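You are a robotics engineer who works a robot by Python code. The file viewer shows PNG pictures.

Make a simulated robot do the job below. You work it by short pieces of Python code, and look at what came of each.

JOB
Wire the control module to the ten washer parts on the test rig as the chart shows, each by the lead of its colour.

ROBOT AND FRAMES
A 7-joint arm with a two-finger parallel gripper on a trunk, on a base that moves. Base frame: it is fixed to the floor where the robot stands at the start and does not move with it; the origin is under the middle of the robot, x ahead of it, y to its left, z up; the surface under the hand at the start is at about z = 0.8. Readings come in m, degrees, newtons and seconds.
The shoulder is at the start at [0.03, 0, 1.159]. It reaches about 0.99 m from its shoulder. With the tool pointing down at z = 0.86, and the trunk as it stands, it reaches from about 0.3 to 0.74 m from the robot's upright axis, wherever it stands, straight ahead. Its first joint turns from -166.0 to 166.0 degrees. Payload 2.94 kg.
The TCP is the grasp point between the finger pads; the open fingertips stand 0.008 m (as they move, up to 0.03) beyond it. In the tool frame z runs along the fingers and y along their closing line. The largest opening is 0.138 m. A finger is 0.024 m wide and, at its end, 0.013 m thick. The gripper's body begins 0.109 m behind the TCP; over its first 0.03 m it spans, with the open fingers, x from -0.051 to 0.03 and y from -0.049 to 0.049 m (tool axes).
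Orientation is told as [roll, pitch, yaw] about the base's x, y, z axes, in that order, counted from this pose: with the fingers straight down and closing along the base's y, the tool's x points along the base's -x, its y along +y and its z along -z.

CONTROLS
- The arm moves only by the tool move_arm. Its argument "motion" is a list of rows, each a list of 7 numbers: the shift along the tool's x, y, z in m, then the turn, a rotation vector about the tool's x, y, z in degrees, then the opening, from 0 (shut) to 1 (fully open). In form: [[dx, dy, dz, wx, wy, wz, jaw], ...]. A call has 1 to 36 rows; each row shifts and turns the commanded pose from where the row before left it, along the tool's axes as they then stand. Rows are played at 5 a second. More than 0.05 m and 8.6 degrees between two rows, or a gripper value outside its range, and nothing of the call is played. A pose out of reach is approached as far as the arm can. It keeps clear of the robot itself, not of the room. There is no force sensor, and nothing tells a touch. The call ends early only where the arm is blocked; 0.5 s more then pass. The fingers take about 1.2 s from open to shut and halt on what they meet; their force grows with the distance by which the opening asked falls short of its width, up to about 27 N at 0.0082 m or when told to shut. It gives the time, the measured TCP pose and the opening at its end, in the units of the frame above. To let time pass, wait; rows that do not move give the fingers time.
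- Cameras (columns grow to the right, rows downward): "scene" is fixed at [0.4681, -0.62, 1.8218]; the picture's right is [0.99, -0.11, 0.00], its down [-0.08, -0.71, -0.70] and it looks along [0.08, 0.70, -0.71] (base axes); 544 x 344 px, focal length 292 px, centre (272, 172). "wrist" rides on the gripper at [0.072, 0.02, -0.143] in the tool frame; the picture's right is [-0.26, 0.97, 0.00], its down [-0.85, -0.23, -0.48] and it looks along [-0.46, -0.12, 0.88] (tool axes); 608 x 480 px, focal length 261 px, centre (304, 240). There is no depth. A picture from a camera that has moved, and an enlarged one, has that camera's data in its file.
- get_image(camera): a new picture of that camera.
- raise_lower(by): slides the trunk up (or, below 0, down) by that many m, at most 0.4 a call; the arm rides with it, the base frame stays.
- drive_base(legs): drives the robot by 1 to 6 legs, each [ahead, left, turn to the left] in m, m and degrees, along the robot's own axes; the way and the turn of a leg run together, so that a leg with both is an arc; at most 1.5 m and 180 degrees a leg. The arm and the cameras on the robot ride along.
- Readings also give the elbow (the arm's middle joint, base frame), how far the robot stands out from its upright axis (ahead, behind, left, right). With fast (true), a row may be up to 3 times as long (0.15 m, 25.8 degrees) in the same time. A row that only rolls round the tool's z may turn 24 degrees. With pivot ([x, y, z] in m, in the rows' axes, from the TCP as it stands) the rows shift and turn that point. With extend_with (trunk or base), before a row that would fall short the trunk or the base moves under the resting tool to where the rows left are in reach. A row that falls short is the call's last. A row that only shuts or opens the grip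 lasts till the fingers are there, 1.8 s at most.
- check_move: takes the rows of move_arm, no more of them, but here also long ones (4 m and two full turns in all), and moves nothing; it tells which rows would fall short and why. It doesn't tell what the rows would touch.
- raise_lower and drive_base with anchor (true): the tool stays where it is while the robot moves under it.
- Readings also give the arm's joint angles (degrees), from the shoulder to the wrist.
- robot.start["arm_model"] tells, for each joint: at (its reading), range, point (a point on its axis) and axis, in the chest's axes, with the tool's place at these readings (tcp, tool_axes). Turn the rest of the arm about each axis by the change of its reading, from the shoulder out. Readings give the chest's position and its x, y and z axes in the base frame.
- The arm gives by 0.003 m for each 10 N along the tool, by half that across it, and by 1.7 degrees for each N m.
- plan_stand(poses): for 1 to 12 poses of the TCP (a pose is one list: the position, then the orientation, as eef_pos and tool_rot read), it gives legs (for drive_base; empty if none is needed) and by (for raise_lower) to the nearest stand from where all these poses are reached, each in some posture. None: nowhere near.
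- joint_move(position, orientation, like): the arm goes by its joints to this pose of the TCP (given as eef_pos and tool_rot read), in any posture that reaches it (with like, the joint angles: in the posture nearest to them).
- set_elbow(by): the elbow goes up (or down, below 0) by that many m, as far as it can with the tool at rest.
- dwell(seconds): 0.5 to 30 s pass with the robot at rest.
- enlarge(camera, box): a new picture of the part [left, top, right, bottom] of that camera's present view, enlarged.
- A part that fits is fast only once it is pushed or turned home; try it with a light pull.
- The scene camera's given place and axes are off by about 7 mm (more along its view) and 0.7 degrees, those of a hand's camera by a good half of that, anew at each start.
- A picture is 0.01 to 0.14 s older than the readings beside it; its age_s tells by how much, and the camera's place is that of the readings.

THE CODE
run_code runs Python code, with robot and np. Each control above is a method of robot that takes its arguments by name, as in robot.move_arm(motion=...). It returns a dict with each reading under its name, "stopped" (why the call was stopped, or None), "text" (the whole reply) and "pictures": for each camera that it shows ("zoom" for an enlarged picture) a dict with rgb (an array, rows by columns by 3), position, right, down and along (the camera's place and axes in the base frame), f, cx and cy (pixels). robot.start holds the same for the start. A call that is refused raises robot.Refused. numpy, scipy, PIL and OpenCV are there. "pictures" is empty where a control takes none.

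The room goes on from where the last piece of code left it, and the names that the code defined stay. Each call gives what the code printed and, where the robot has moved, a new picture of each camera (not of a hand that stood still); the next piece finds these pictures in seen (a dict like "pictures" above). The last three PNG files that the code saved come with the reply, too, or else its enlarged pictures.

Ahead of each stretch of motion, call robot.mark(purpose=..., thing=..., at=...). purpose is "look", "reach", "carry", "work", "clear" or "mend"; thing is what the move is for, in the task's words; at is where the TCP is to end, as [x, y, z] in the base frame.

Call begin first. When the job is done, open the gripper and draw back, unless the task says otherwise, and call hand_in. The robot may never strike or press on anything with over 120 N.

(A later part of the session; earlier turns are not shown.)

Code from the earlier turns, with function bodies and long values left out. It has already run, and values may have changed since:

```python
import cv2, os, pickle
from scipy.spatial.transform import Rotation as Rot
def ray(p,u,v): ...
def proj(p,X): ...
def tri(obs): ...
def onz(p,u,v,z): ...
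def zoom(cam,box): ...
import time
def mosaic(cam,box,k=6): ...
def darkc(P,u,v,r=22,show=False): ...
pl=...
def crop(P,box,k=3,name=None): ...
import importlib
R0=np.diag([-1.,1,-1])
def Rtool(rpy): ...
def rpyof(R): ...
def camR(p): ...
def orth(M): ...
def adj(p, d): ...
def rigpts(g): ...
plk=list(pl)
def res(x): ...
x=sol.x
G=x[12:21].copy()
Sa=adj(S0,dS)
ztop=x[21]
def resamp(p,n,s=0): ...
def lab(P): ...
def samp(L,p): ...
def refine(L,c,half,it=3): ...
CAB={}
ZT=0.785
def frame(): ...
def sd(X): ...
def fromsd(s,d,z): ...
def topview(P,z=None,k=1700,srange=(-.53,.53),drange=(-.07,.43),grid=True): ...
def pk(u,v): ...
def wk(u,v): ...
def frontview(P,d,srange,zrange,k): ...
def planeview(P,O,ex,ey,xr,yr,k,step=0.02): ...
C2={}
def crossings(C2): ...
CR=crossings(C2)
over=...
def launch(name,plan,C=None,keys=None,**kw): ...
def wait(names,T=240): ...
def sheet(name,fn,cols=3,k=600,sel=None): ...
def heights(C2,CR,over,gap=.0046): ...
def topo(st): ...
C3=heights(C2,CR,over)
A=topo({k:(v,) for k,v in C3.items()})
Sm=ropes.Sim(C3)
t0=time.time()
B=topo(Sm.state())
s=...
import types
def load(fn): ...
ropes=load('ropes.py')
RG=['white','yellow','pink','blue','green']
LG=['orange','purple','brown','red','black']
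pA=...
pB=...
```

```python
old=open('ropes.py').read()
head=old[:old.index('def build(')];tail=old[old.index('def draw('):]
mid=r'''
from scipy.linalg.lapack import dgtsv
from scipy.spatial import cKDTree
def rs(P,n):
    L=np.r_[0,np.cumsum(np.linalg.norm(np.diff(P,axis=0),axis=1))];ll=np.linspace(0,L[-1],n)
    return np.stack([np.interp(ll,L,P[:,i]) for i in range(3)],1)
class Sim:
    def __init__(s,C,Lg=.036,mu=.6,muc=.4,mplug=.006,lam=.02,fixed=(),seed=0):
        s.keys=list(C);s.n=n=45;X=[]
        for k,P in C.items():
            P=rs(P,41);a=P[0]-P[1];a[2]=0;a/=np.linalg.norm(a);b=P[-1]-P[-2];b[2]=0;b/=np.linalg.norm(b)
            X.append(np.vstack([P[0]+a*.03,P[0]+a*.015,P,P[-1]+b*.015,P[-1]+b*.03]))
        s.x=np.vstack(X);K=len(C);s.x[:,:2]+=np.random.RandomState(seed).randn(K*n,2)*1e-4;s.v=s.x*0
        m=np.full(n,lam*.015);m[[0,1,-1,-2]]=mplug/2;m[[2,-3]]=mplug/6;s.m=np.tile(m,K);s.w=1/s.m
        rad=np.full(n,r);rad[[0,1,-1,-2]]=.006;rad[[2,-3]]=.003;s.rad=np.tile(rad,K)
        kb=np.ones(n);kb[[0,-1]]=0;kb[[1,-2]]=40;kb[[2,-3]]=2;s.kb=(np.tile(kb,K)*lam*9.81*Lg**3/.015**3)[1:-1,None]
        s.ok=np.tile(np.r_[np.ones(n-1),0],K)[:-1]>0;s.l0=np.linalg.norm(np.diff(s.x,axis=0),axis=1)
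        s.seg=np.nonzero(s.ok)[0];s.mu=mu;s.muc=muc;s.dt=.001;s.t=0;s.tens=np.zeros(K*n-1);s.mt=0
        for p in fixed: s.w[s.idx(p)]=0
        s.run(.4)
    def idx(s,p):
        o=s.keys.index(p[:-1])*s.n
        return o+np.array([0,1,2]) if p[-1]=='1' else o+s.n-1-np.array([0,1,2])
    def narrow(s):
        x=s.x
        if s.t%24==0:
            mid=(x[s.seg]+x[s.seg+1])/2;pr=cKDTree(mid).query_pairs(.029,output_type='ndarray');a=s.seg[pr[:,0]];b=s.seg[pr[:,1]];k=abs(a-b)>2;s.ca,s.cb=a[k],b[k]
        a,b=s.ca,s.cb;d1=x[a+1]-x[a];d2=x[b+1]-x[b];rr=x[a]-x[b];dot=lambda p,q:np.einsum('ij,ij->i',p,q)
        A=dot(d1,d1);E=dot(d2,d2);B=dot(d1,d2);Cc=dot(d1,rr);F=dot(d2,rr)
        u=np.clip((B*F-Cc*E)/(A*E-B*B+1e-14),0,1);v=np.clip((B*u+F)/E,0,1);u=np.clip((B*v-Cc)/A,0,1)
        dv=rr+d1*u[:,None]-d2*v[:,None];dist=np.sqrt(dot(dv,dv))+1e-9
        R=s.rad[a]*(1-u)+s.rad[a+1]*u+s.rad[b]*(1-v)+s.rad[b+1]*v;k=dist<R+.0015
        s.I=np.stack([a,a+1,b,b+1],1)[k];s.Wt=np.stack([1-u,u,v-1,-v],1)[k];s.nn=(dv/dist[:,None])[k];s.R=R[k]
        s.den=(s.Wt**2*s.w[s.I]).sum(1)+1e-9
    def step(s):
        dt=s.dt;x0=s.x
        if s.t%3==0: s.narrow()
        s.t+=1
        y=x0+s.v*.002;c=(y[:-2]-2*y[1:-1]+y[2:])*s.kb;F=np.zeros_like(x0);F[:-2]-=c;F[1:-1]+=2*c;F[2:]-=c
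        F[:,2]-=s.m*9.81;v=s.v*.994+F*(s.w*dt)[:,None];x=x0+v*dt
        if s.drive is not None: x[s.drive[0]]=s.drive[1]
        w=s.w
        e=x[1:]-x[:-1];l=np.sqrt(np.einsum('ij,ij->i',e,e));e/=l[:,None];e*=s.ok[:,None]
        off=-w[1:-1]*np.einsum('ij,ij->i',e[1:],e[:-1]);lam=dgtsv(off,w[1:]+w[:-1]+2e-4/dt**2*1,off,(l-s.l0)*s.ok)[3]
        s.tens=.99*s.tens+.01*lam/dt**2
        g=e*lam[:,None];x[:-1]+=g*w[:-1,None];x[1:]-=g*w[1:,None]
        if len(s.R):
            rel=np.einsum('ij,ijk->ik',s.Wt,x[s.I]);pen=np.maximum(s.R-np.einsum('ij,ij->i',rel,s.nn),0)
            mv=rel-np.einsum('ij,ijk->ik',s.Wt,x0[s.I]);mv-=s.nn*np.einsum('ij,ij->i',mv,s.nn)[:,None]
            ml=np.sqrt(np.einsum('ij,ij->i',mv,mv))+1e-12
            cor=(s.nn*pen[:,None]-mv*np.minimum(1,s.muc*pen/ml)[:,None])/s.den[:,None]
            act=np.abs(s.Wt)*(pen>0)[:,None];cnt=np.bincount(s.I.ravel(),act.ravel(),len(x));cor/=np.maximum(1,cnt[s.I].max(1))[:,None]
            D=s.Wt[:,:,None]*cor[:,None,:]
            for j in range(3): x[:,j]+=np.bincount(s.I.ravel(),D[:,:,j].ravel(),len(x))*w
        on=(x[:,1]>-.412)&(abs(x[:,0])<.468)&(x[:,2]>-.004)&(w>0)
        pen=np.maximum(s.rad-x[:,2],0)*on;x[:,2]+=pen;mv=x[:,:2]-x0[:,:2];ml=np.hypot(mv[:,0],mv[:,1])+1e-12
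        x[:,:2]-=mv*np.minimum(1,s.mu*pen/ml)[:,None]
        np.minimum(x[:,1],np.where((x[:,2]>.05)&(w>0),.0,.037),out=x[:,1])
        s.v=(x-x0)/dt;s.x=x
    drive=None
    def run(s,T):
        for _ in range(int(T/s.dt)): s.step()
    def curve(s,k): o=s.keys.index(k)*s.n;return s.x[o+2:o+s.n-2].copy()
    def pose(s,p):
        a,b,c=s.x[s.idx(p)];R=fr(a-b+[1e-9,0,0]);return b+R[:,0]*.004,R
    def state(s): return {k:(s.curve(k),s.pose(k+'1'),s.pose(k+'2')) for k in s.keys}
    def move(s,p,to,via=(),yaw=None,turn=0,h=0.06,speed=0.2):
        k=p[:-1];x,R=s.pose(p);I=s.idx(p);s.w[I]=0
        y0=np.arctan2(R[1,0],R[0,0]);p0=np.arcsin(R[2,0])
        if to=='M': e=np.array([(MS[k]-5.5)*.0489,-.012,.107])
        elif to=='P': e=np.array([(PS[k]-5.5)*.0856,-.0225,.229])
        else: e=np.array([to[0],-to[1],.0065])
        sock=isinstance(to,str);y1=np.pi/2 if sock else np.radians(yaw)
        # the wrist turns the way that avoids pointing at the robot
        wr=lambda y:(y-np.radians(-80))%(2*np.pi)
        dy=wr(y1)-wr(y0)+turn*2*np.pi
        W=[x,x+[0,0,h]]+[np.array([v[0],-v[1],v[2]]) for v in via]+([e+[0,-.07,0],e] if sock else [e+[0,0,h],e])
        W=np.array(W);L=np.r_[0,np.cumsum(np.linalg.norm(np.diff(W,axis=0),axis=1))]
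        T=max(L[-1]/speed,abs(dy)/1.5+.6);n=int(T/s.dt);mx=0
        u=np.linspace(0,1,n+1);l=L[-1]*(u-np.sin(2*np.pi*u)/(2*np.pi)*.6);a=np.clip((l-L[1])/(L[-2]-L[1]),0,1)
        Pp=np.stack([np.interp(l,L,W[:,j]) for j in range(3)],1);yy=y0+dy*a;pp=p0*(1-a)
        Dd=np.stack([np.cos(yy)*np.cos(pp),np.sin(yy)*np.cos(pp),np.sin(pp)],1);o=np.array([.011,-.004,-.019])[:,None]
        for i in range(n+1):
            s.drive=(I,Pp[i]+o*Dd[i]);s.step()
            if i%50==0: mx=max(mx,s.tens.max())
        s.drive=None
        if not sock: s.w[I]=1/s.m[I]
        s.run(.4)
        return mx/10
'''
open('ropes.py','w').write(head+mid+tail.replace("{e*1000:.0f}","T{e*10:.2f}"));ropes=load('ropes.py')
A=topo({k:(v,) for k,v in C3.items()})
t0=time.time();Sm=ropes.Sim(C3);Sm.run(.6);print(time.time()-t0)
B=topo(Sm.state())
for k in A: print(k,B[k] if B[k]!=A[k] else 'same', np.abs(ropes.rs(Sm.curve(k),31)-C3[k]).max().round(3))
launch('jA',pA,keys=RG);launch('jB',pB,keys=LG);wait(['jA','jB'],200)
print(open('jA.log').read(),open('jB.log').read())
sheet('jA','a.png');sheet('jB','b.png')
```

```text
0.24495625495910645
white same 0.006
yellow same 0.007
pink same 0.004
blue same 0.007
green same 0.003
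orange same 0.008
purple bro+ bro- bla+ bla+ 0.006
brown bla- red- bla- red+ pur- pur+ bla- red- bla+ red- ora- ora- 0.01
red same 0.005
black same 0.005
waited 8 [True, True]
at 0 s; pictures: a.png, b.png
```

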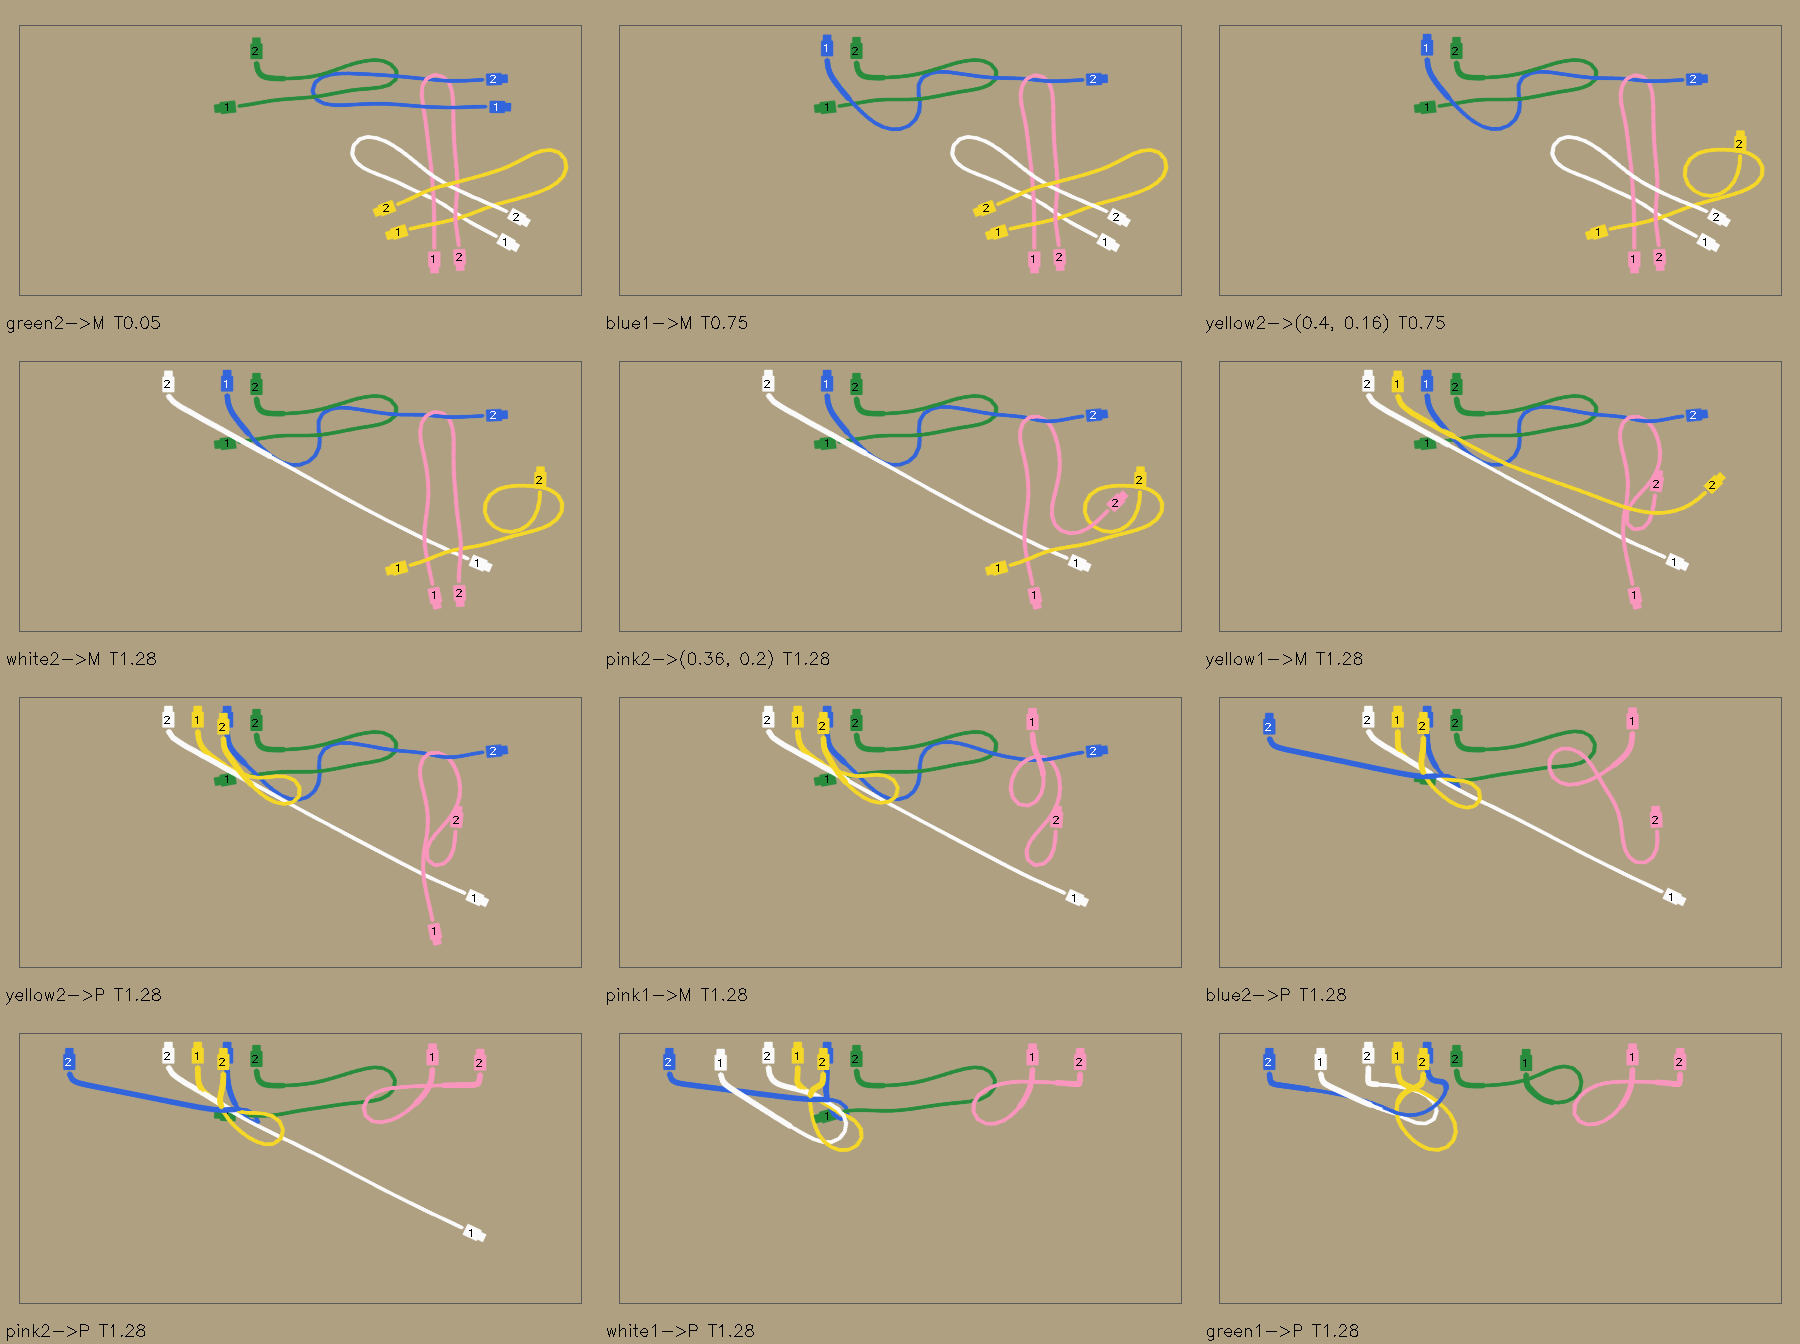

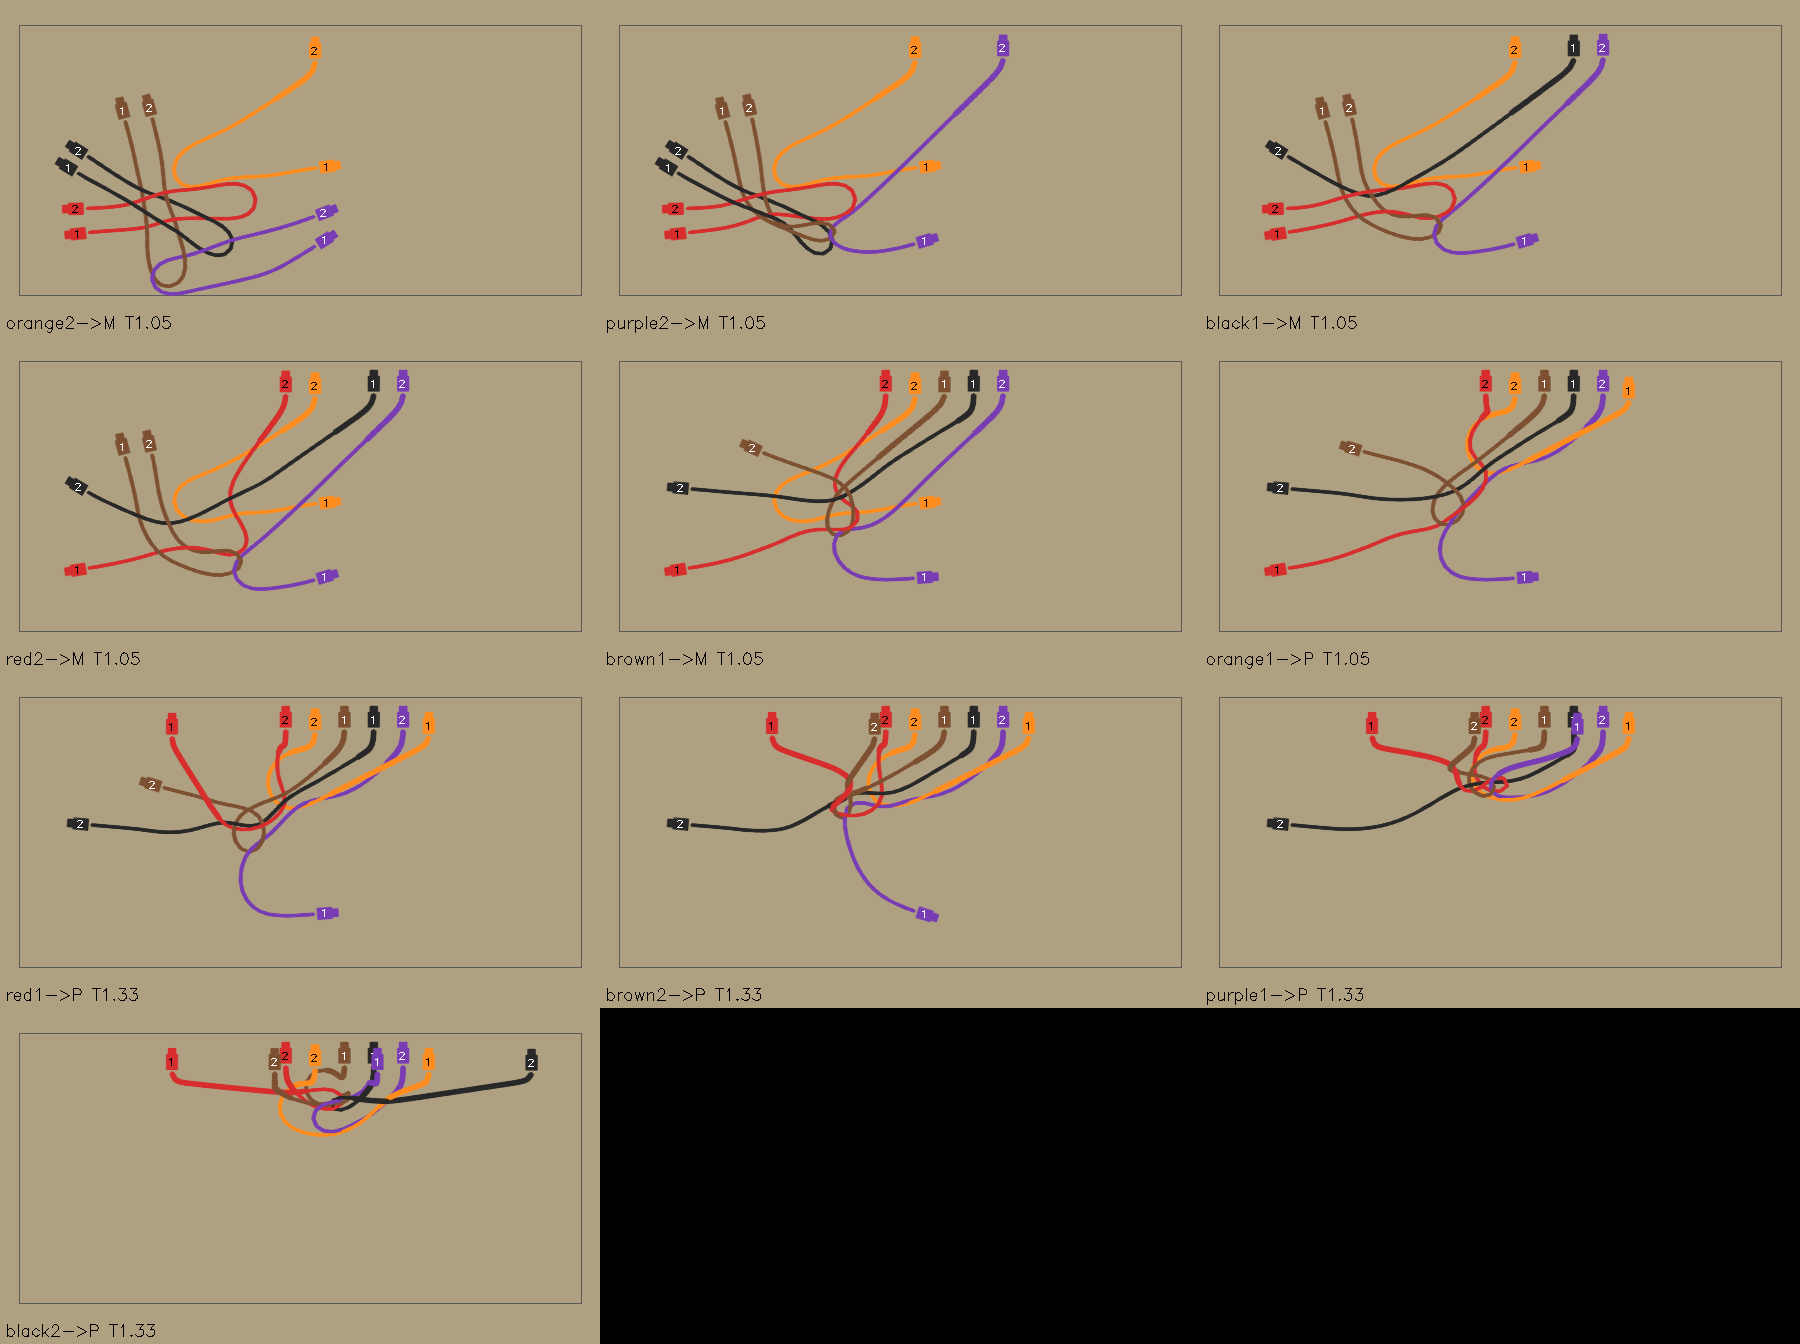

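```python
s=open('ropes.py').read()
s=s.replace("mx=max(mx,s.tens.max())","mx=max(mx,np.r_[s.tens,0].reshape(-1,s.n)[:,5:-6].max())")
open('ropes.py','w').write(s);ropes=load('ropes.py')
def linkno(st):
    ks=list(st);out=[]
    def close(P,i):
        y=.3+i*.01
        return np.vstack([P,[P[-1,0],y,P[-1,2]],[P[0,0],y,P[0,2]],P[0]])
    def dens(P):
        L=np.r_[0,np.cumsum(np.linalg.norm(np.diff(P,axis=0),axis=1))];ll=np.linspace(0,L[-1],700)
        return np.stack([np.interp(ll,L,P[:,j]) for j in range(3)],1)
    Q={k:dens(close(st[k][0],i)) for i,k in enumerate(ks)}
    for i,a in enumerate(ks):
        for b in ks[i+1:]:
            A,B=Q[a],Q[b];da=np.diff(A,axis=0);db=np.diff(B,axis=0);r=((A[1:]+A[:-1])/2)[:,None]-((B[1:]+B[:-1])/2)[None]
            v=(np.einsum('ijk,ijk->ij',r,np.cross(da[:,None],db[None]))/np.linalg.norm(r,axis=2)**3).sum()/4/np.pi
            if abs(v)>.5: out.append(f'{a[:3]}-{b[:3]}:{v:.0f}')
    return ' '.join(out)
def last(name): return pickle.load(open(name+'.out','rb'))[-1][1]
g=[('green2','M'),('green1','P')]
p1=g+[('blue1','M'),('yellow2','M'),('white2','M'),('pink1','M'),('blue2','P'),('yellow1','P'),('white1','P'),('pink2','P')]
p2=g+[('blue1','M'),('yellow2',(0.41,0.27),dict(yaw=0,via=[(0.3,0.12,.09)])),('white2','M'),('yellow1','M'),('yellow2','P'),('pink1','M'),('blue2','P'),('pink2','P'),('white1','P')]
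launch('jA',p1,keys=RG+['orange']);launch('jB',p2,keys=RG+['orange']);wait(['jA','jB'],200)
print(linkno({k:v for k,v in last('jA').items() if k!='orange'}));print(linkno({k:v for k,v in last('jB').items() if k!='orange'}))
sheet('jA','a.png',sel=slice(1,None));sheet('jB','b.png',sel=slice(2,None))
```

```text
waited 8 [True, True]
whi-pin:-1 whi-blu:-1 yel-pin:1 yel-blu:-1 pin-blu:-1 blu-gre:1
whi-blu:-1 yel-pin:1 pin-blu:-1 blu-gre:1
at 0 s; pictures: a.png, b.png
```

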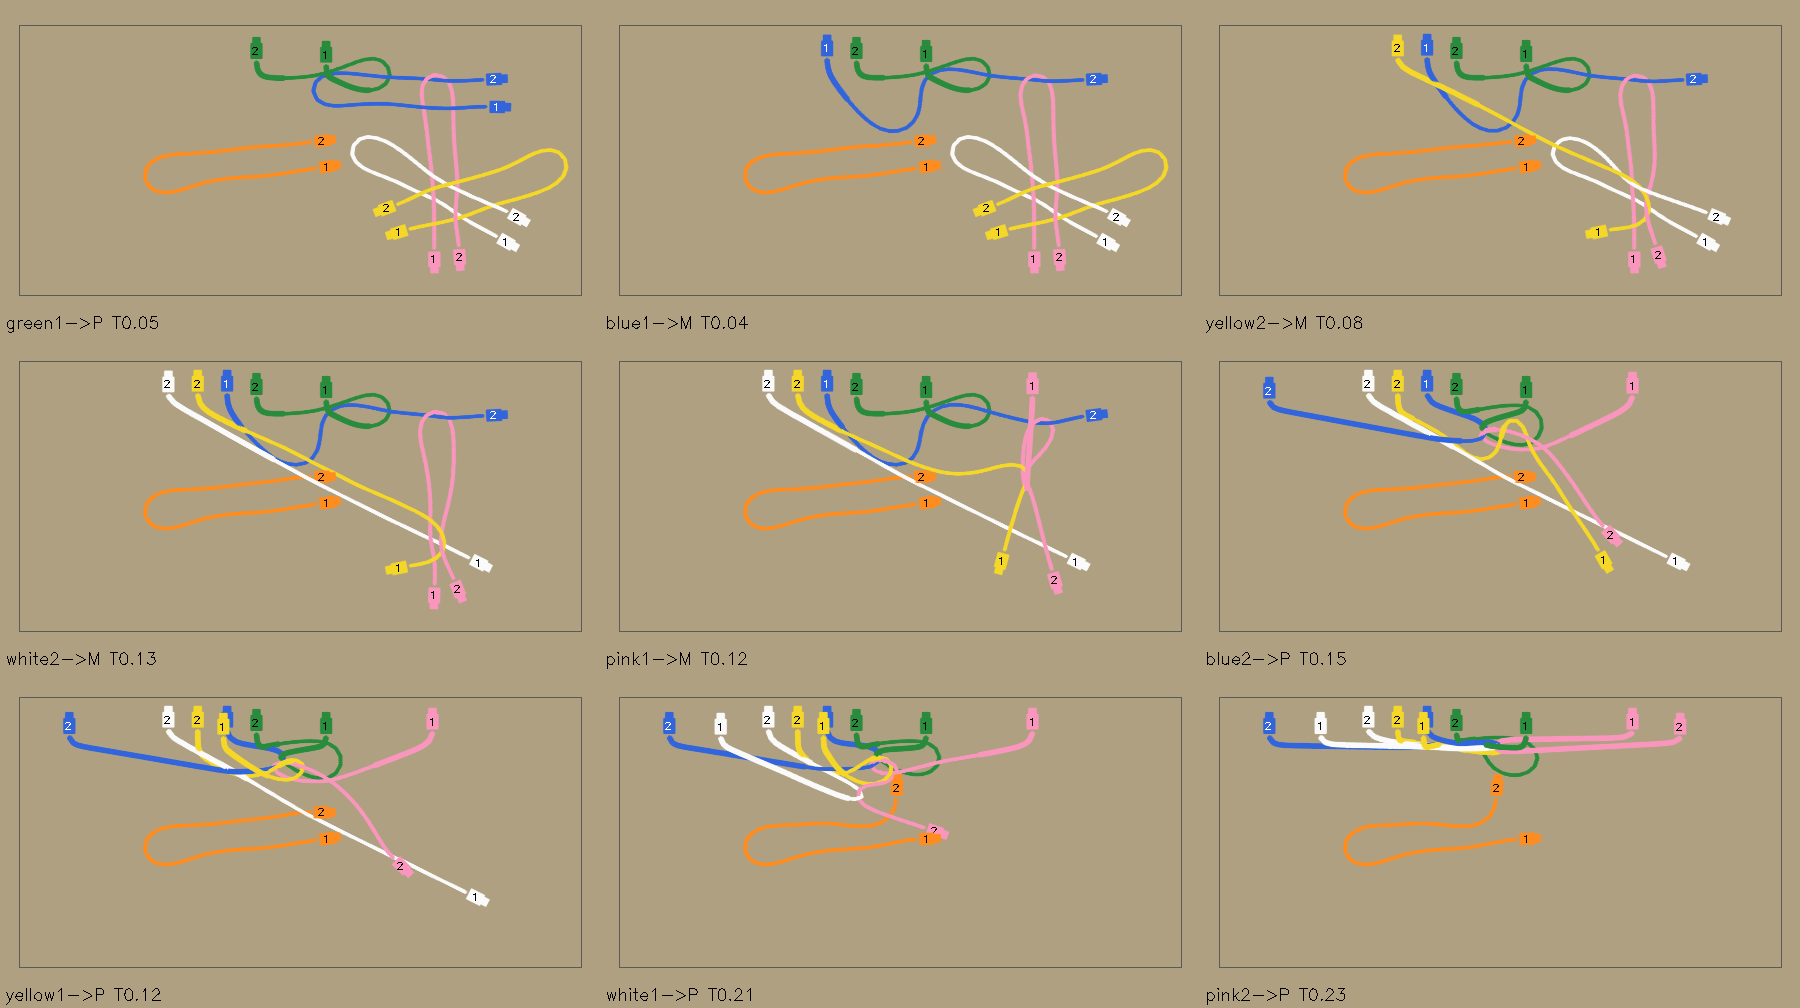

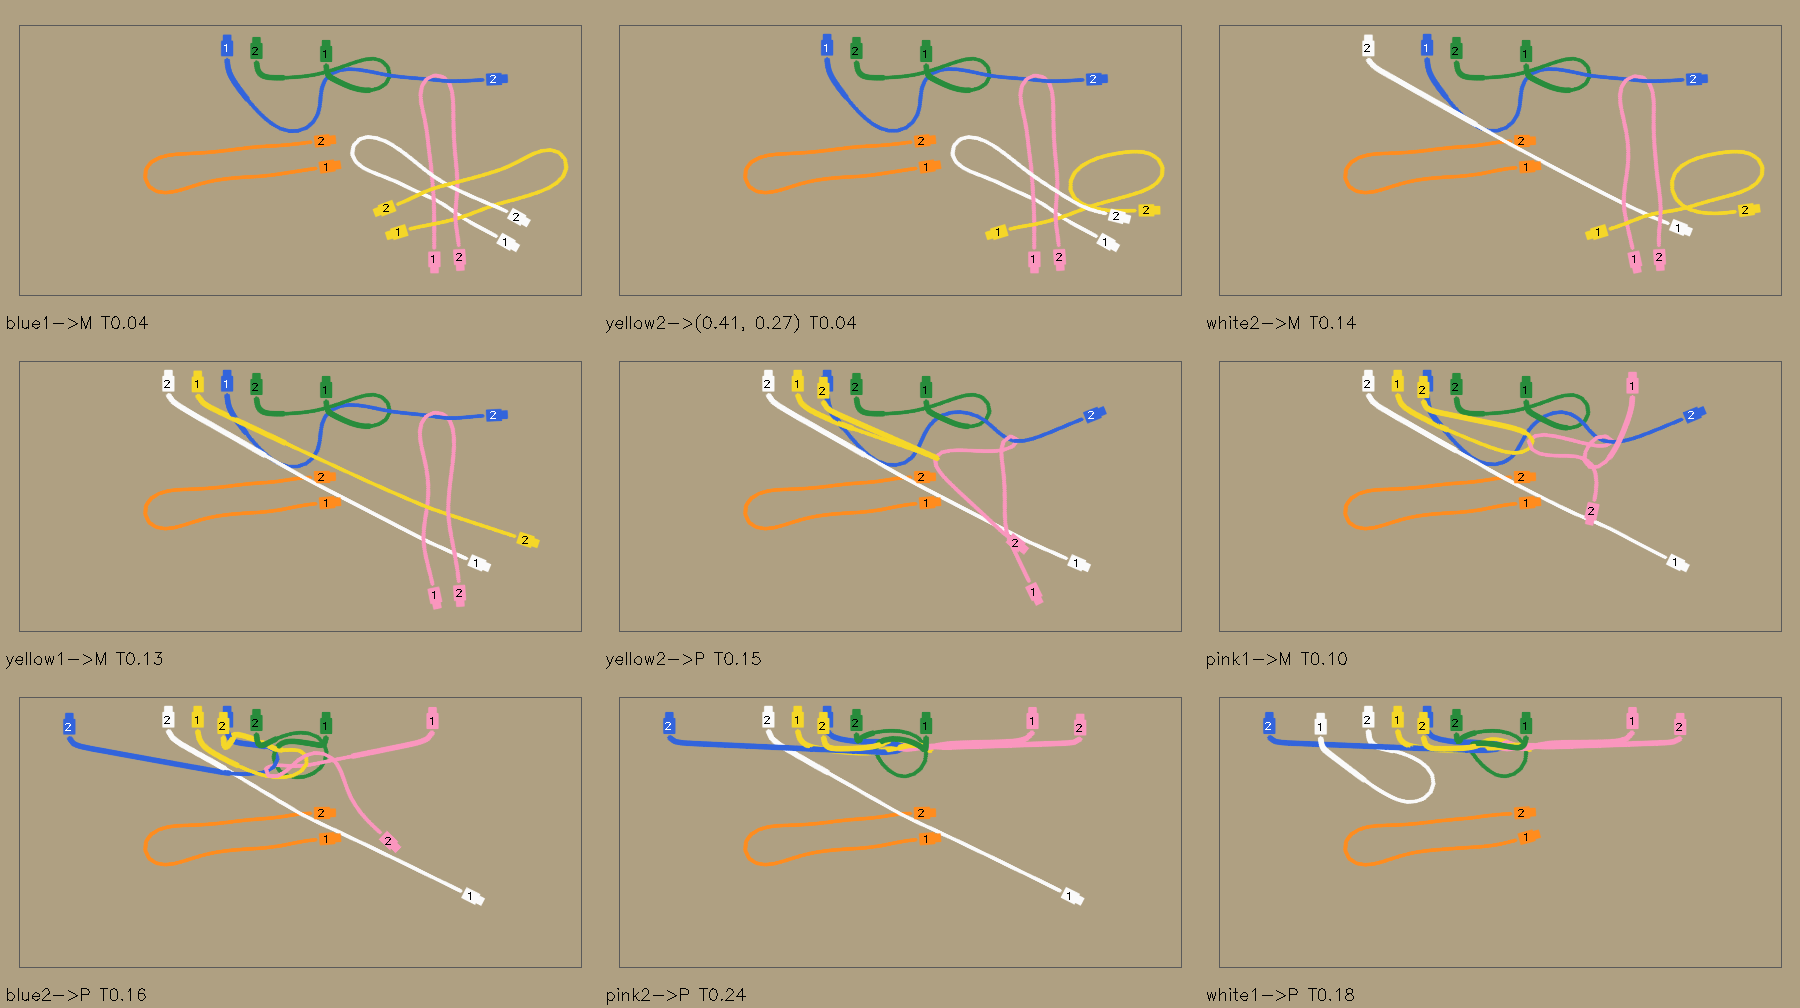

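```python
p1=g+[('blue1','M'),('yellow2',(0.17,0.13),dict(yaw=175,h=.04)),('white2','M'),('pink2',(0.40,0.18),dict(yaw=20,h=.05)),('yellow2','M',dict(via=[(0.25,0.2,.3),(0.2,0.22,.42),(0,0.18,.3)])),('yellow1','P'),('pink1','M'),('blue2','P'),('pink2','P'),('white1','P')]
p2=g+[('blue1','M'),('yellow2',(0.43,0.36),dict(yaw=-70,via=[(0.25,0.16,.13),(0.40,0.2,.13)],h=.08)),('white2','M'),('pink2',(0.42,0.12),dict(yaw=0,h=.08)),('yellow1','M'),('yellow2','P'),('pink1','M'),('blue2','P'),('pink2','P'),('white1','P')]
launch('jA',p1,keys=RG+['orange']);launch('jB',p2,keys=RG+['orange']);wait(['jA','jB'],200)
print(linkno({k:v for k,v in last('jA').items() if k!='orange'}));print(linkno({k:v for k,v in last('jB').items() if k!='orange'}))
sheet('jA','a.png',sel=slice(3,None));sheet('jB','b.png',sel=slice(3,None))
```

```text
waited 9 [True, True]
whi-blu:-1 blu-gre:1
whi-blu:-1 blu-gre:1
at 0 s; pictures: a.png, b.png
```

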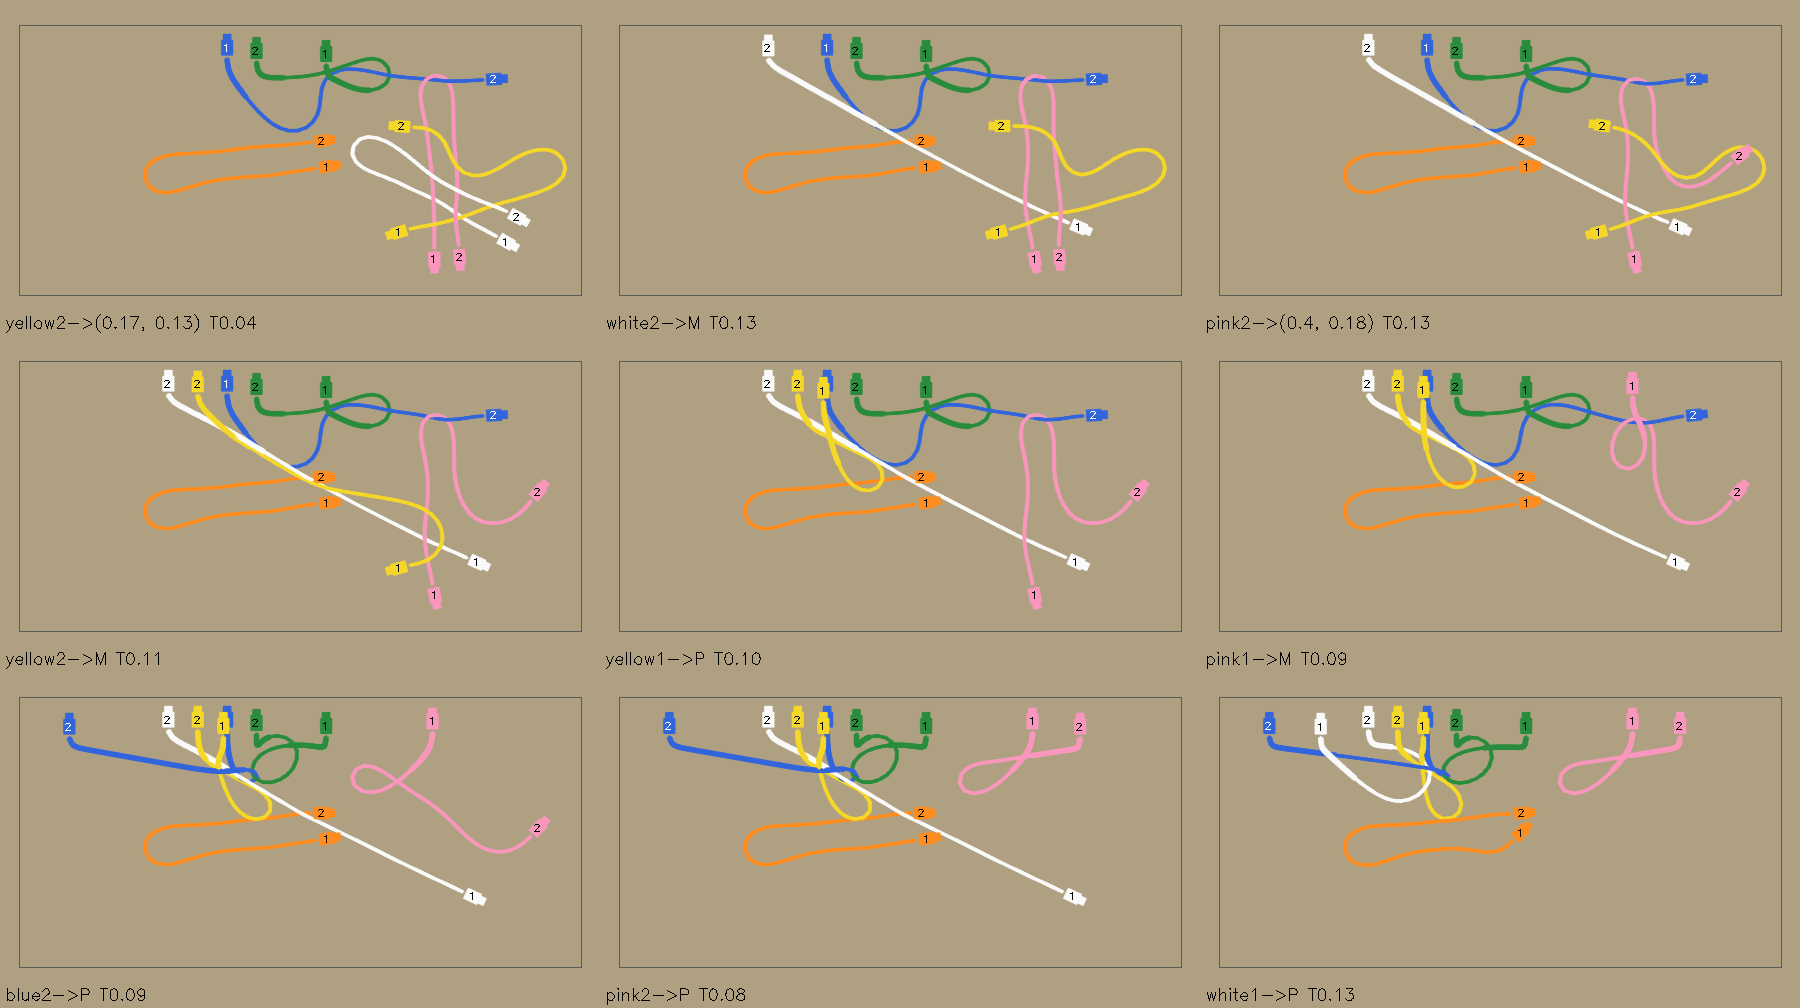

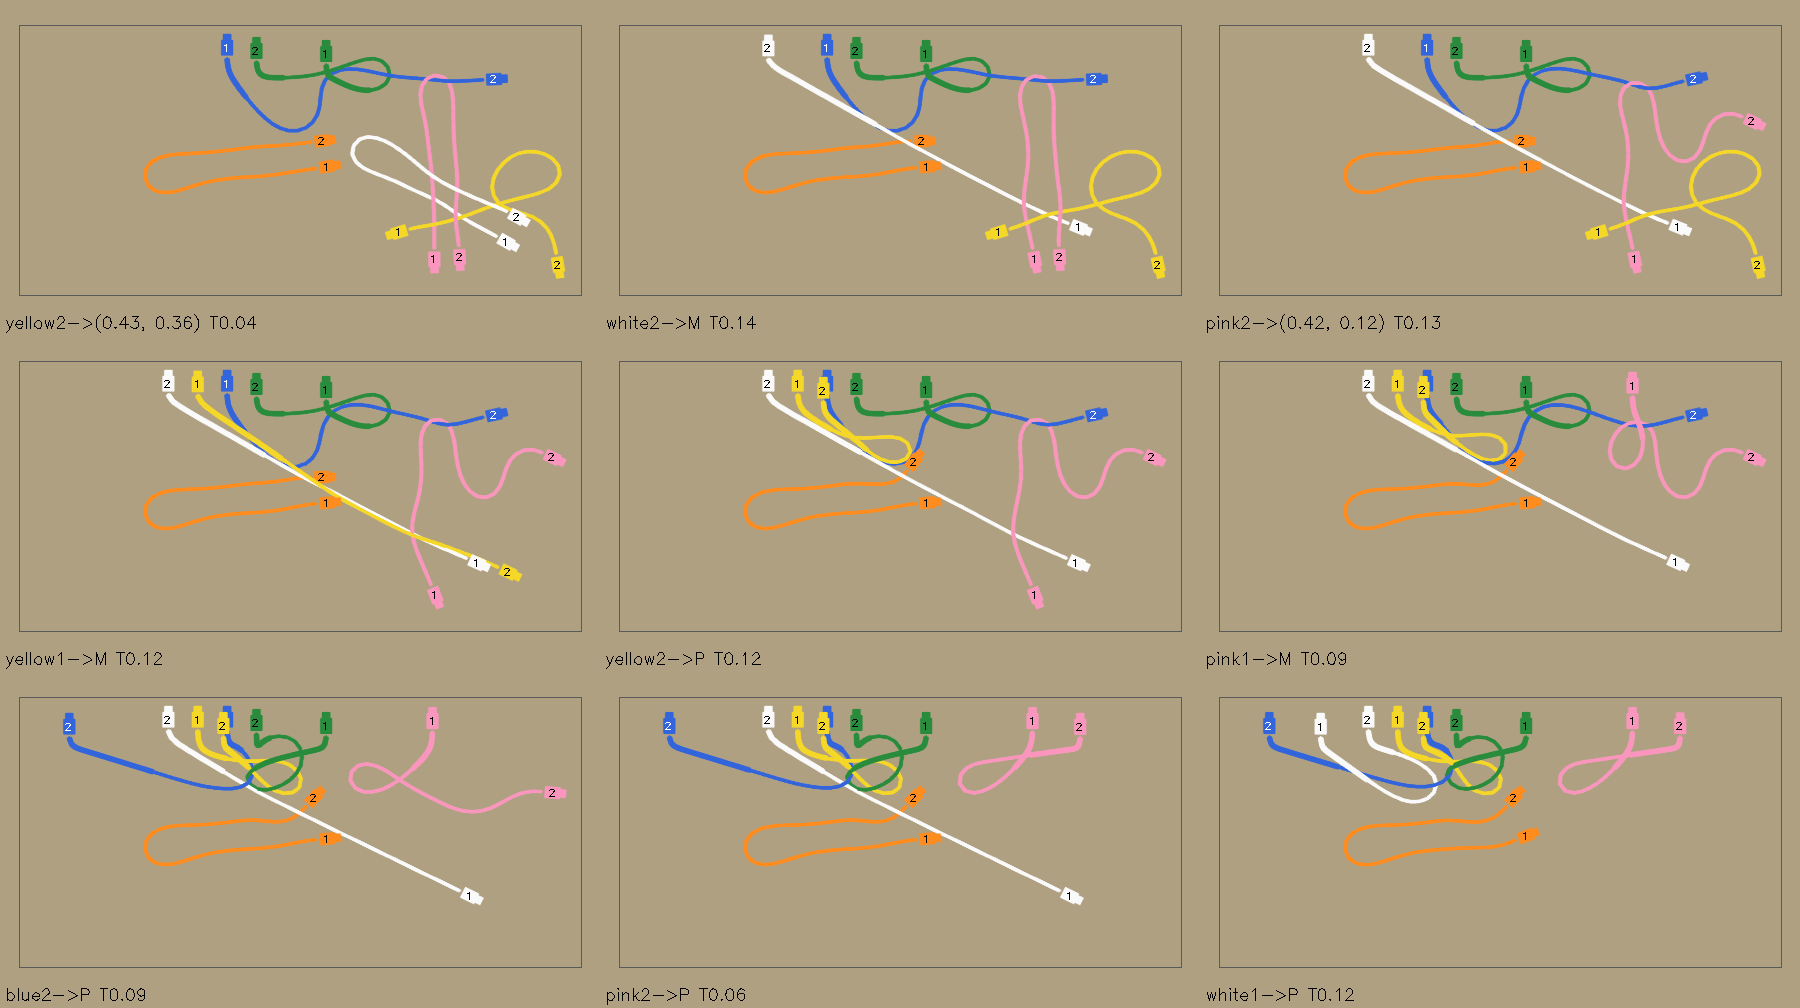

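```python
AM=robot.start['arm_model'];q0=np.array(AM['at']);AX=np.array(AM['axis']);AX/=np.linalg.norm(AX,axis=1)[:,None];PT=np.array(AM['point']);RNG=np.array(AM['range'])
TA=orth(np.array(AM['tool_axes']).T)
def fk(q,chest=np.array([0,0,1.159])):
    R=np.eye(3);p=np.zeros(3);pts=[];axs=[]
    for i in range(7):
        pts.append(R@PT[i]+p+chest);axs.append(R@AX[i])
        Ri=Rot.from_rotvec(AX[i]*np.radians(q[i]-q0[i])).as_matrix()
        p=R@(PT[i]-Ri@PT[i])+p;R=R@Ri
    return R@np.array(AM['tcp'])+p+chest,R@TA,np.array(pts),np.array(axs)
def ik(p,R,q,chest=np.array([0,0,1.159]),it=150):
    q=np.array(q,float)
    for _ in range(it):
        pp,RR,pts,axs=fk(q,chest);e=np.r_[p-pp,Rot.from_matrix(R@RR.T).as_rotvec()*.3]
        J=np.vstack([np.cross(axs,pp-pts).T,axs.T*.3]);Ji=J.T@np.linalg.inv(J@J.T+1e-4*np.eye(6))
        u=(q-RNG.mean(1))/(np.ptp(RNG,axis=1)/2);h=-.05*u**5;h[2]-=.1*np.radians(q[2])
        dq=Ji@e+(np.eye(7)-np.linalg.pinv(J)@J)@h;dq*=min(1,.2/abs(dq).max())
        q=np.clip(q+np.degrees(dq),RNG[:,0],RNG[:,1])
    return q,np.linalg.norm(e)
def Rg(yaw,tilt,lean=0):
    # yaw of the plug's nose (base frame), tilt of the fingers toward the nose, lean about the plug's axis
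    return Rot.from_euler('z',yaw,degrees=True).as_matrix()@Rot.from_euler('x',lean,degrees=True).as_matrix()@Rot.from_euler('y',-tilt,degrees=True).as_matrix()@R0
YB=np.degrees(G[0]);D=rigpts(G);n,t=frame()
PL={}
for i,k in enumerate(plk):
    c=np.r_[x[22+2*i:24+2*i],ZT+.006] if False else onz(Sa,*pl[k][0],ztop)
    X=CAB[k[:-1]]['X'];b=X[3] if k[-1]=='1' else X[-4]
    PL[k]=(c,np.degrees(np.arctan2(*(c-b)[1::-1])))
for ch in (1.159,):
    C=np.array([0,0,ch])
    for k,(c,yw) in PL.items():
        R=Rg(yw,30);q,e=ik(np.r_[c[:2],ZT+.005]-.03*R[:,2],R,[-np.degrees(np.arctan2(c[1],c[0])),30,0,70,0,80,((np.degrees(np.arctan2(c[1],c[0]))-yw+180)%360-180)],C);print(k,round(yw),q.round(0),round(e,4))
    for k in ['M1','M5','M10','P1','P2','P8','P9','P10']:
        for th in (20,30,40):
            R=Rg(YB,th);q,e=ik(D[k]-.013*n-.03*R[:,2],R,[0,30,0,70,0,80,0],C);print(k,th,q.round(0),round(e,4),end=' | ')
        print()
```

```text
red1 119 [ -32.   49.    9.  113.   61.   26. -139.] 0.0
red2 117 [ -33.   51.    6.  106.   56.   30. -132.] 0.0
black1 86 [-20.  55.  27. 106.  32.   3. -85.] 0.0
black2 75 [-21.  55.  25. 105.  16.   0. -60.] 0.0
brown1 27 [-54.  53. -14. 102.   0.  -3.  22.] 0.0
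brown2 28 [-45.  52.  -8. 104.   4.  -5.   9.] 0.0
green1 125 [ -10.   71.    3.   58.   26.   67. -128.] 0.0
green2 124 [ -12.   80.    2.   38.   27.   75. -122.] 0.0
orange1 -65 [-26.  53.  -6. 101. -48.  35. 130.] 0.0
orange2 -68 [-26.  58.  -4.  89. -41.  43. 125.] 0.0
purple1 -42 [-53.  50. -34. 135.  21. -10.  53.] 0.0
purple2 -54 [-43.  49. -23. 122. -60.  15. 141.] 0.0
yellow1 133 [  26.   64.   10.   74.    5.   69. -155.] 0.0
yellow2 135 [  21.   67.    9.   67.    6.   73. -154.] 0.0
pink1 -155 [  5.  62.  -9.  78. -10.  65. 150.] 0.0
pink2 -153 [  9.  65.  -8.  71. -13.  68. 147.] 0.0
white1 -98 [ 10.  58.  -4.  88. -44.  41. 122.] 0.0
white2 -100 [ 10.  63.  -3.  75. -39.  48. 116.] 0.0
blue1 -76 [  2.  78.  -1.  42. -35.  56.  92.] 0.0
blue2 -74 [  1.  97.   0.   2. -30.  73.  81.] 0.008
M1 20 [-34.  51.   0.  76.  -8.  34.  18.] 0.0 | M1 30 [-35.  47.  -1.  89. -22.  16.  33.] 0.0 | M1 40 [-49.  47. -18.  99.  -1.  -3.  21.] 0.0 | 
M5 20 [-15.  49.   0.  79.   4.  32. -10.] 0.0 | M5 30 [-13.  46.   2.  92.   9.  13. -16.] 0.0 | M5 40 [ -8.  44.   8. 101. -11.  -5.   1.] 0.0 | 
M10 20 [  7.  62.   0.  53.  13.  47. -35.] 0.0 | M10 30 [  9.  56.   1.  69.  28.  31. -52.] 0.0 | M10 40 [ 14.  54.   4.  80.  58.  20. -84.] 0.0 | 
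P1 20 [-48.  51.  -0.  55. -11.  57.  31.] 0.0 | P1 30 [-50.  44.   0.  71. -22.  40.  43.] 0.0 | P1 40 [-53.  40.  -0.  84. -45.  28.  66.] 0.0 | 
P2 20 [-41.  44.  -0.  67.  -9.  50.  24.] 0.0 | P2 30 [-43.  38.   0.  82. -20.  33.  35.] 0.0 | P2 40 [-45.  35.  -1.  94. -46.  20.  63.] 0.0 | 
P8 20 [  7.  52.   0.  52.  11.  58. -32.] 0.0 | P8 30 [  9.  45.   0.  70.  22.  41. -44.] 0.0 | P8 40 [ 11.  41.   1.  82.  44.  29. -66.] 0.0 | 
P9 20 [ 13.  68.   0.  21.  11.  74. -36.] 0.0 | P9 30 [ 15.  54.   0.  52.  22.  51. -47.] 0.0 | P9 40 [ 18.  49.   0.  67.  40.  38. -66.] 0.0 | 
P10 20 [ 18.  77.   2.   6.  10.  80. -39.] 0.0405 | P10 30 [ 21.  72.   0.  17.  21.  68. -46.] 0.0078 | P10 40 [ 23.  62.   0.  43.  35.  51. -61.] 0.0 |
at 0 s; pictures: none, as the robot has not moved
```

```python
for ch in (1.08,1.0):
    C=np.array([0,0,ch]);o=[]
    for k,(c,yw) in PL.items():
        R=Rg(yw,30);q,e=ik(np.r_[c[:2],ZT+.005]-.03*R[:,2],R,[-np.degrees(np.arctan2(c[1],c[0])),30,0,70,0,80,((np.degrees(np.arctan2(c[1],c[0]))-yw+180)%360-180)],C);o.append(f'{k}:{q[3]:.0f},{q[5]:.0f}')
    for k in ['M1','M5','M10','P1','P2','P5','P9','P10']:
        R=Rg(YB,30);q,e=ik(D[k]-.013*n-.03*R[:,2],R,[0,30,0,70,0,80,0],C);o.append(f'{k}:{q[3]:.0f},{q[5]:.0f}')
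    print(ch,' '.join(o))
lib=r'''
from scipy.interpolate import PchipInterpolator, CubicSpline
class H: pass
def setcmd(p,yaw,tilt,lean): H.p=np.array(p,float);H.a=np.array([yaw,tilt,lean],float)
def Rcmd(): return Rg(*H.a)
def path(W,v=0.22,w=32.,acc=0.45,vend=None,jaw=None,jspan=(0.1,0.8),rnd=0.03):
    """W: list of (position, (yaw,tilt,lean)); corners are rounded; gives poses at 5 a second"""
    P=np.array([H.p]+[np.asarray(a[0],float) for a in W]);A=np.array([H.a]+[np.asarray(a[1],float) for a in W])
    Z=np.c_[P,A*v/w];seg=np.linalg.norm(np.diff(Z,axis=0),axis=1);keep=np.r_[True,seg>1e-7];Z=Z[keep];seg=seg[seg>1e-7]
    pts=[Z[0]]
    for i in range(1,len(Z)-1):
        r=np.ravel(rnd)[min(i-1,np.size(rnd)-1)]
        a=Z[i]+(Z[i-1]-Z[i])*min(r/seg[i-1],.5 if i>1 else .9);b=Z[i]+(Z[i+1]-Z[i])*min(r/seg[i],.5 if i<len(Z)-2 else .9)
        pts+=[(1-u)**2*a+2*u*(1-u)*Z[i]+u*u*b for u in np.linspace(0,1,15)]
    pts=np.array(pts+[Z[-1]])
    dd=np.diff(pts,axis=0);L=np.r_[0,np.cumsum(np.maximum(np.maximum(np.linalg.norm(dd[:,:3],axis=1),np.linalg.norm(dd[:,3:],axis=1)),1e-9))]
    s=np.linspace(0,L[-1],800);vv=np.minimum(v,np.minimum(np.sqrt(2*acc*s+1e-6),np.sqrt(2*acc*(L[-1]-s)+1e-6)))
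    if vend is not None: vv=np.minimum(vv,np.sqrt(vend[1]**2+2*acc*np.maximum(L[-1]-vend[0]-s,0)))
    T=np.r_[0,np.cumsum(np.diff(s)/((vv[1:]+vv[:-1])/2))];N=max(1,int(np.ceil(T[-1]/.2)))
    ss=np.interp(np.arange(1,N+1)/N*T[-1],T,s);Q=np.stack([np.interp(ss,L,pts[:,j]) for j in range(6)],1)
    jaw=H.jaw if jaw is None else jaw
    J=H.jaw+(jaw-H.jaw)*np.clip((np.arange(1,N+1)/N-jspan[0])/(jspan[1]-jspan[0]),0,1)
    return [(q[:3],q[3:]*w/v,j) for q,j in zip(Q,J)]
def rows(Q,p=None,a=None):
    p=H.p if p is None else p;R=Rg(*(H.a if a is None else a));out=[]
    for q,a,j in Q:
        R2=Rg(*a);out.append([float(u) for u in np.r_[R.T@(q-p),Rot.from_matrix(R.T@R2).as_rotvec(degrees=True),j]]);p,R=q,R2
    return out
def check(Q):
    r=robot.check_move(motion=rows(Q[::-2][::-1]) if len(Q)>36 else rows(Q));return r['text']
def report(r):
    H.r=r;e=np.array(r['eef_pos'])-H.p;er=Rot.from_matrix(Rtool(r['tool_rot'])@Rcmd().T).as_rotvec(degrees=True)
    LOG.append((H.p.copy(),H.a.copy(),e,er,r['time']))
    print('t',r['time'],'pos',H.p.round(4),'ang',H.a.round(1),'off mm',(e*1000).round(1),'deg',er.round(2),'open',r['opening'],'q',r['joint angles'],'chest',r['chest position'][2],'STOP '+str(r['stopped']) if r['stopped'] else '')
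def play(Q):
    while Q:
        part,Q=Q[:36],Q[36:]
        r=robot.move_arm(motion=rows(part));H.p,H.a,H.jaw=np.array(part[-1][0]),np.array(part[-1][1]),float(part[-1][2])
        if r['stopped']: report(r);print(r['text']);raise RuntimeError('stopped')
    report(r);return r
def jawto(w): return play([(H.p,H.a,w/0.138)])
'''
exec(lib);open('lib1.py','w').write(lib)
LOG=[];setcmd([0.336,0.1113,1.4176],0,0,0);H.jaw=1.0
c,yw=PL['yellow2'];print(c,yw)
R=Rg(yw,30);pre=np.r_[c[:2],ZT+.006]-(.03+.06)*R[:,2]
Q=path([(pre-.08*R[:,2],(yw,30,0)),(pre,(yw,30,0))],jaw=.036/.138,rnd=.08)
print(len(Q));r=robot.check_move(motion=rows(Q));print(r)
```

```text
1.08 red1:116,34 red2:109,36 black1:109,20 black2:107,14 brown1:104,6 brown2:106,3 green1:61,71 green2:43,79 orange1:103,42 orange2:91,49 purple1:138,2 purple2:124,31 yellow1:77,75 yellow2:70,78 pink1:81,71 pink2:74,73 white1:91,46 white2:78,53 blue1:47,59 blue2:11,75 M1:88,25 M5:90,22 M10:68,38 P1:65,50 P2:76,43 P5:86,37 P9:42,62 P10:10,76
1.0 red1:115,42 red2:108,44 black1:108,27 black2:107,23 brown1:104,16 brown2:106,13 green1:60,78 green2:42,85 orange1:103,49 orange2:91,56 purple1:138,29 purple2:124,38 yellow1:76,83 yellow2:69,86 pink1:80,79 pink2:73,81 white1:90,53 white2:78,59 blue1:46,65 blue2:11,80 M1:83,34 M5:86,32 M10:63,47 P1:53,62 P2:66,55 P5:77,49 P9:11,83 P10:4,84
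[ 0.5205 -0.0619  0.7968] 135.0246541718569
26
{'stopped': None, 'text': 'every row is in reach', 'every row is in reach': '', 'pictures': {}}
at 0 s; pictures: scene, wrist
```

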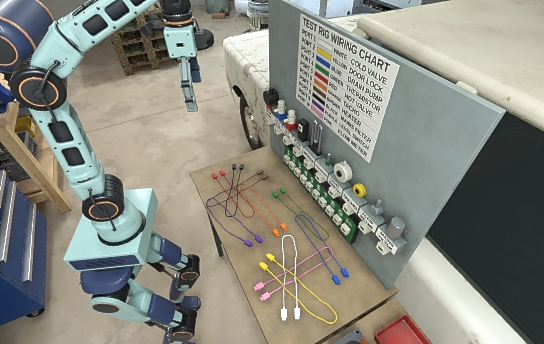

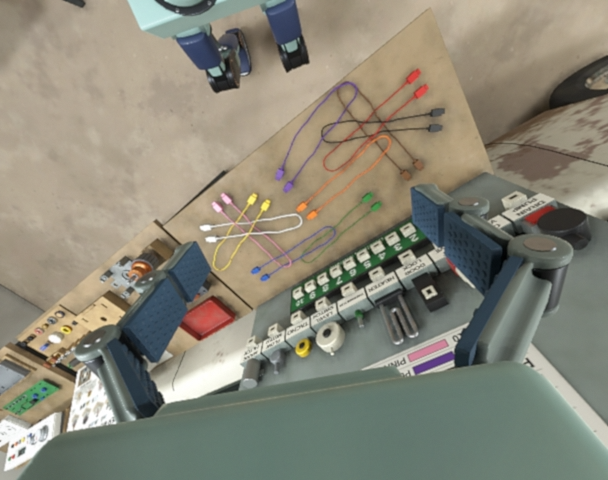

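```python
pre=np.r_[c[:2],ZT+.007]-(.03+.05)*R[:,2]-.0016*np.array([np.cos(np.radians(yw)),np.sin(np.radians(yw)),0])
Q=path([(pre-.08*R[:,2],(yw,30,0)),(pre,(yw,30,0))],jaw=.034/.138,rnd=.08)
robot.mark(purpose='reach',thing='yellow lead plug',at=[float(u) for u in pre])
r=play(Q);print(r['text'])
```

```text
t 5.7 pos [ 0.55   -0.0913  0.8613] ang [135.  30.   0.] off mm [1.4 0.5 0.1] deg [ 0.26  0.02 -0.32] open 0.0342 q [13.3, 66.1, -7.4, 60.5, 20.4, 82.0, -160.7] chest 1.1607 
time: 5.7
eef_pos: [0.5514, -0.0908, 0.8614]
tool_rot: [-0.2, -30.2, 134.8]
opening: 0.0342
joint angles: [13.3, 66.1, -7.4, 60.5, 20.4, 82.0, -160.7]
elbow: [0.3628, -0.0815, 1.275]
joints allow a turn about the tool's z of: [350.0, -40.0]
trunk travel left (down, up): [-0.38, 0.074]
robot x, y, heading: [-0.0002, -0.0013, -0.0]
stands out: [0.704, 0.283, 0.283, 0.283]
chest position: [0.0003, 0.0006, 1.1607]
chest axes: [[1.0, 0.0, 0.0], [0.0, 1.0, 0.0], [0.0, 0.0, 1.0]]
at 6 s; pictures: scene, wrist
```

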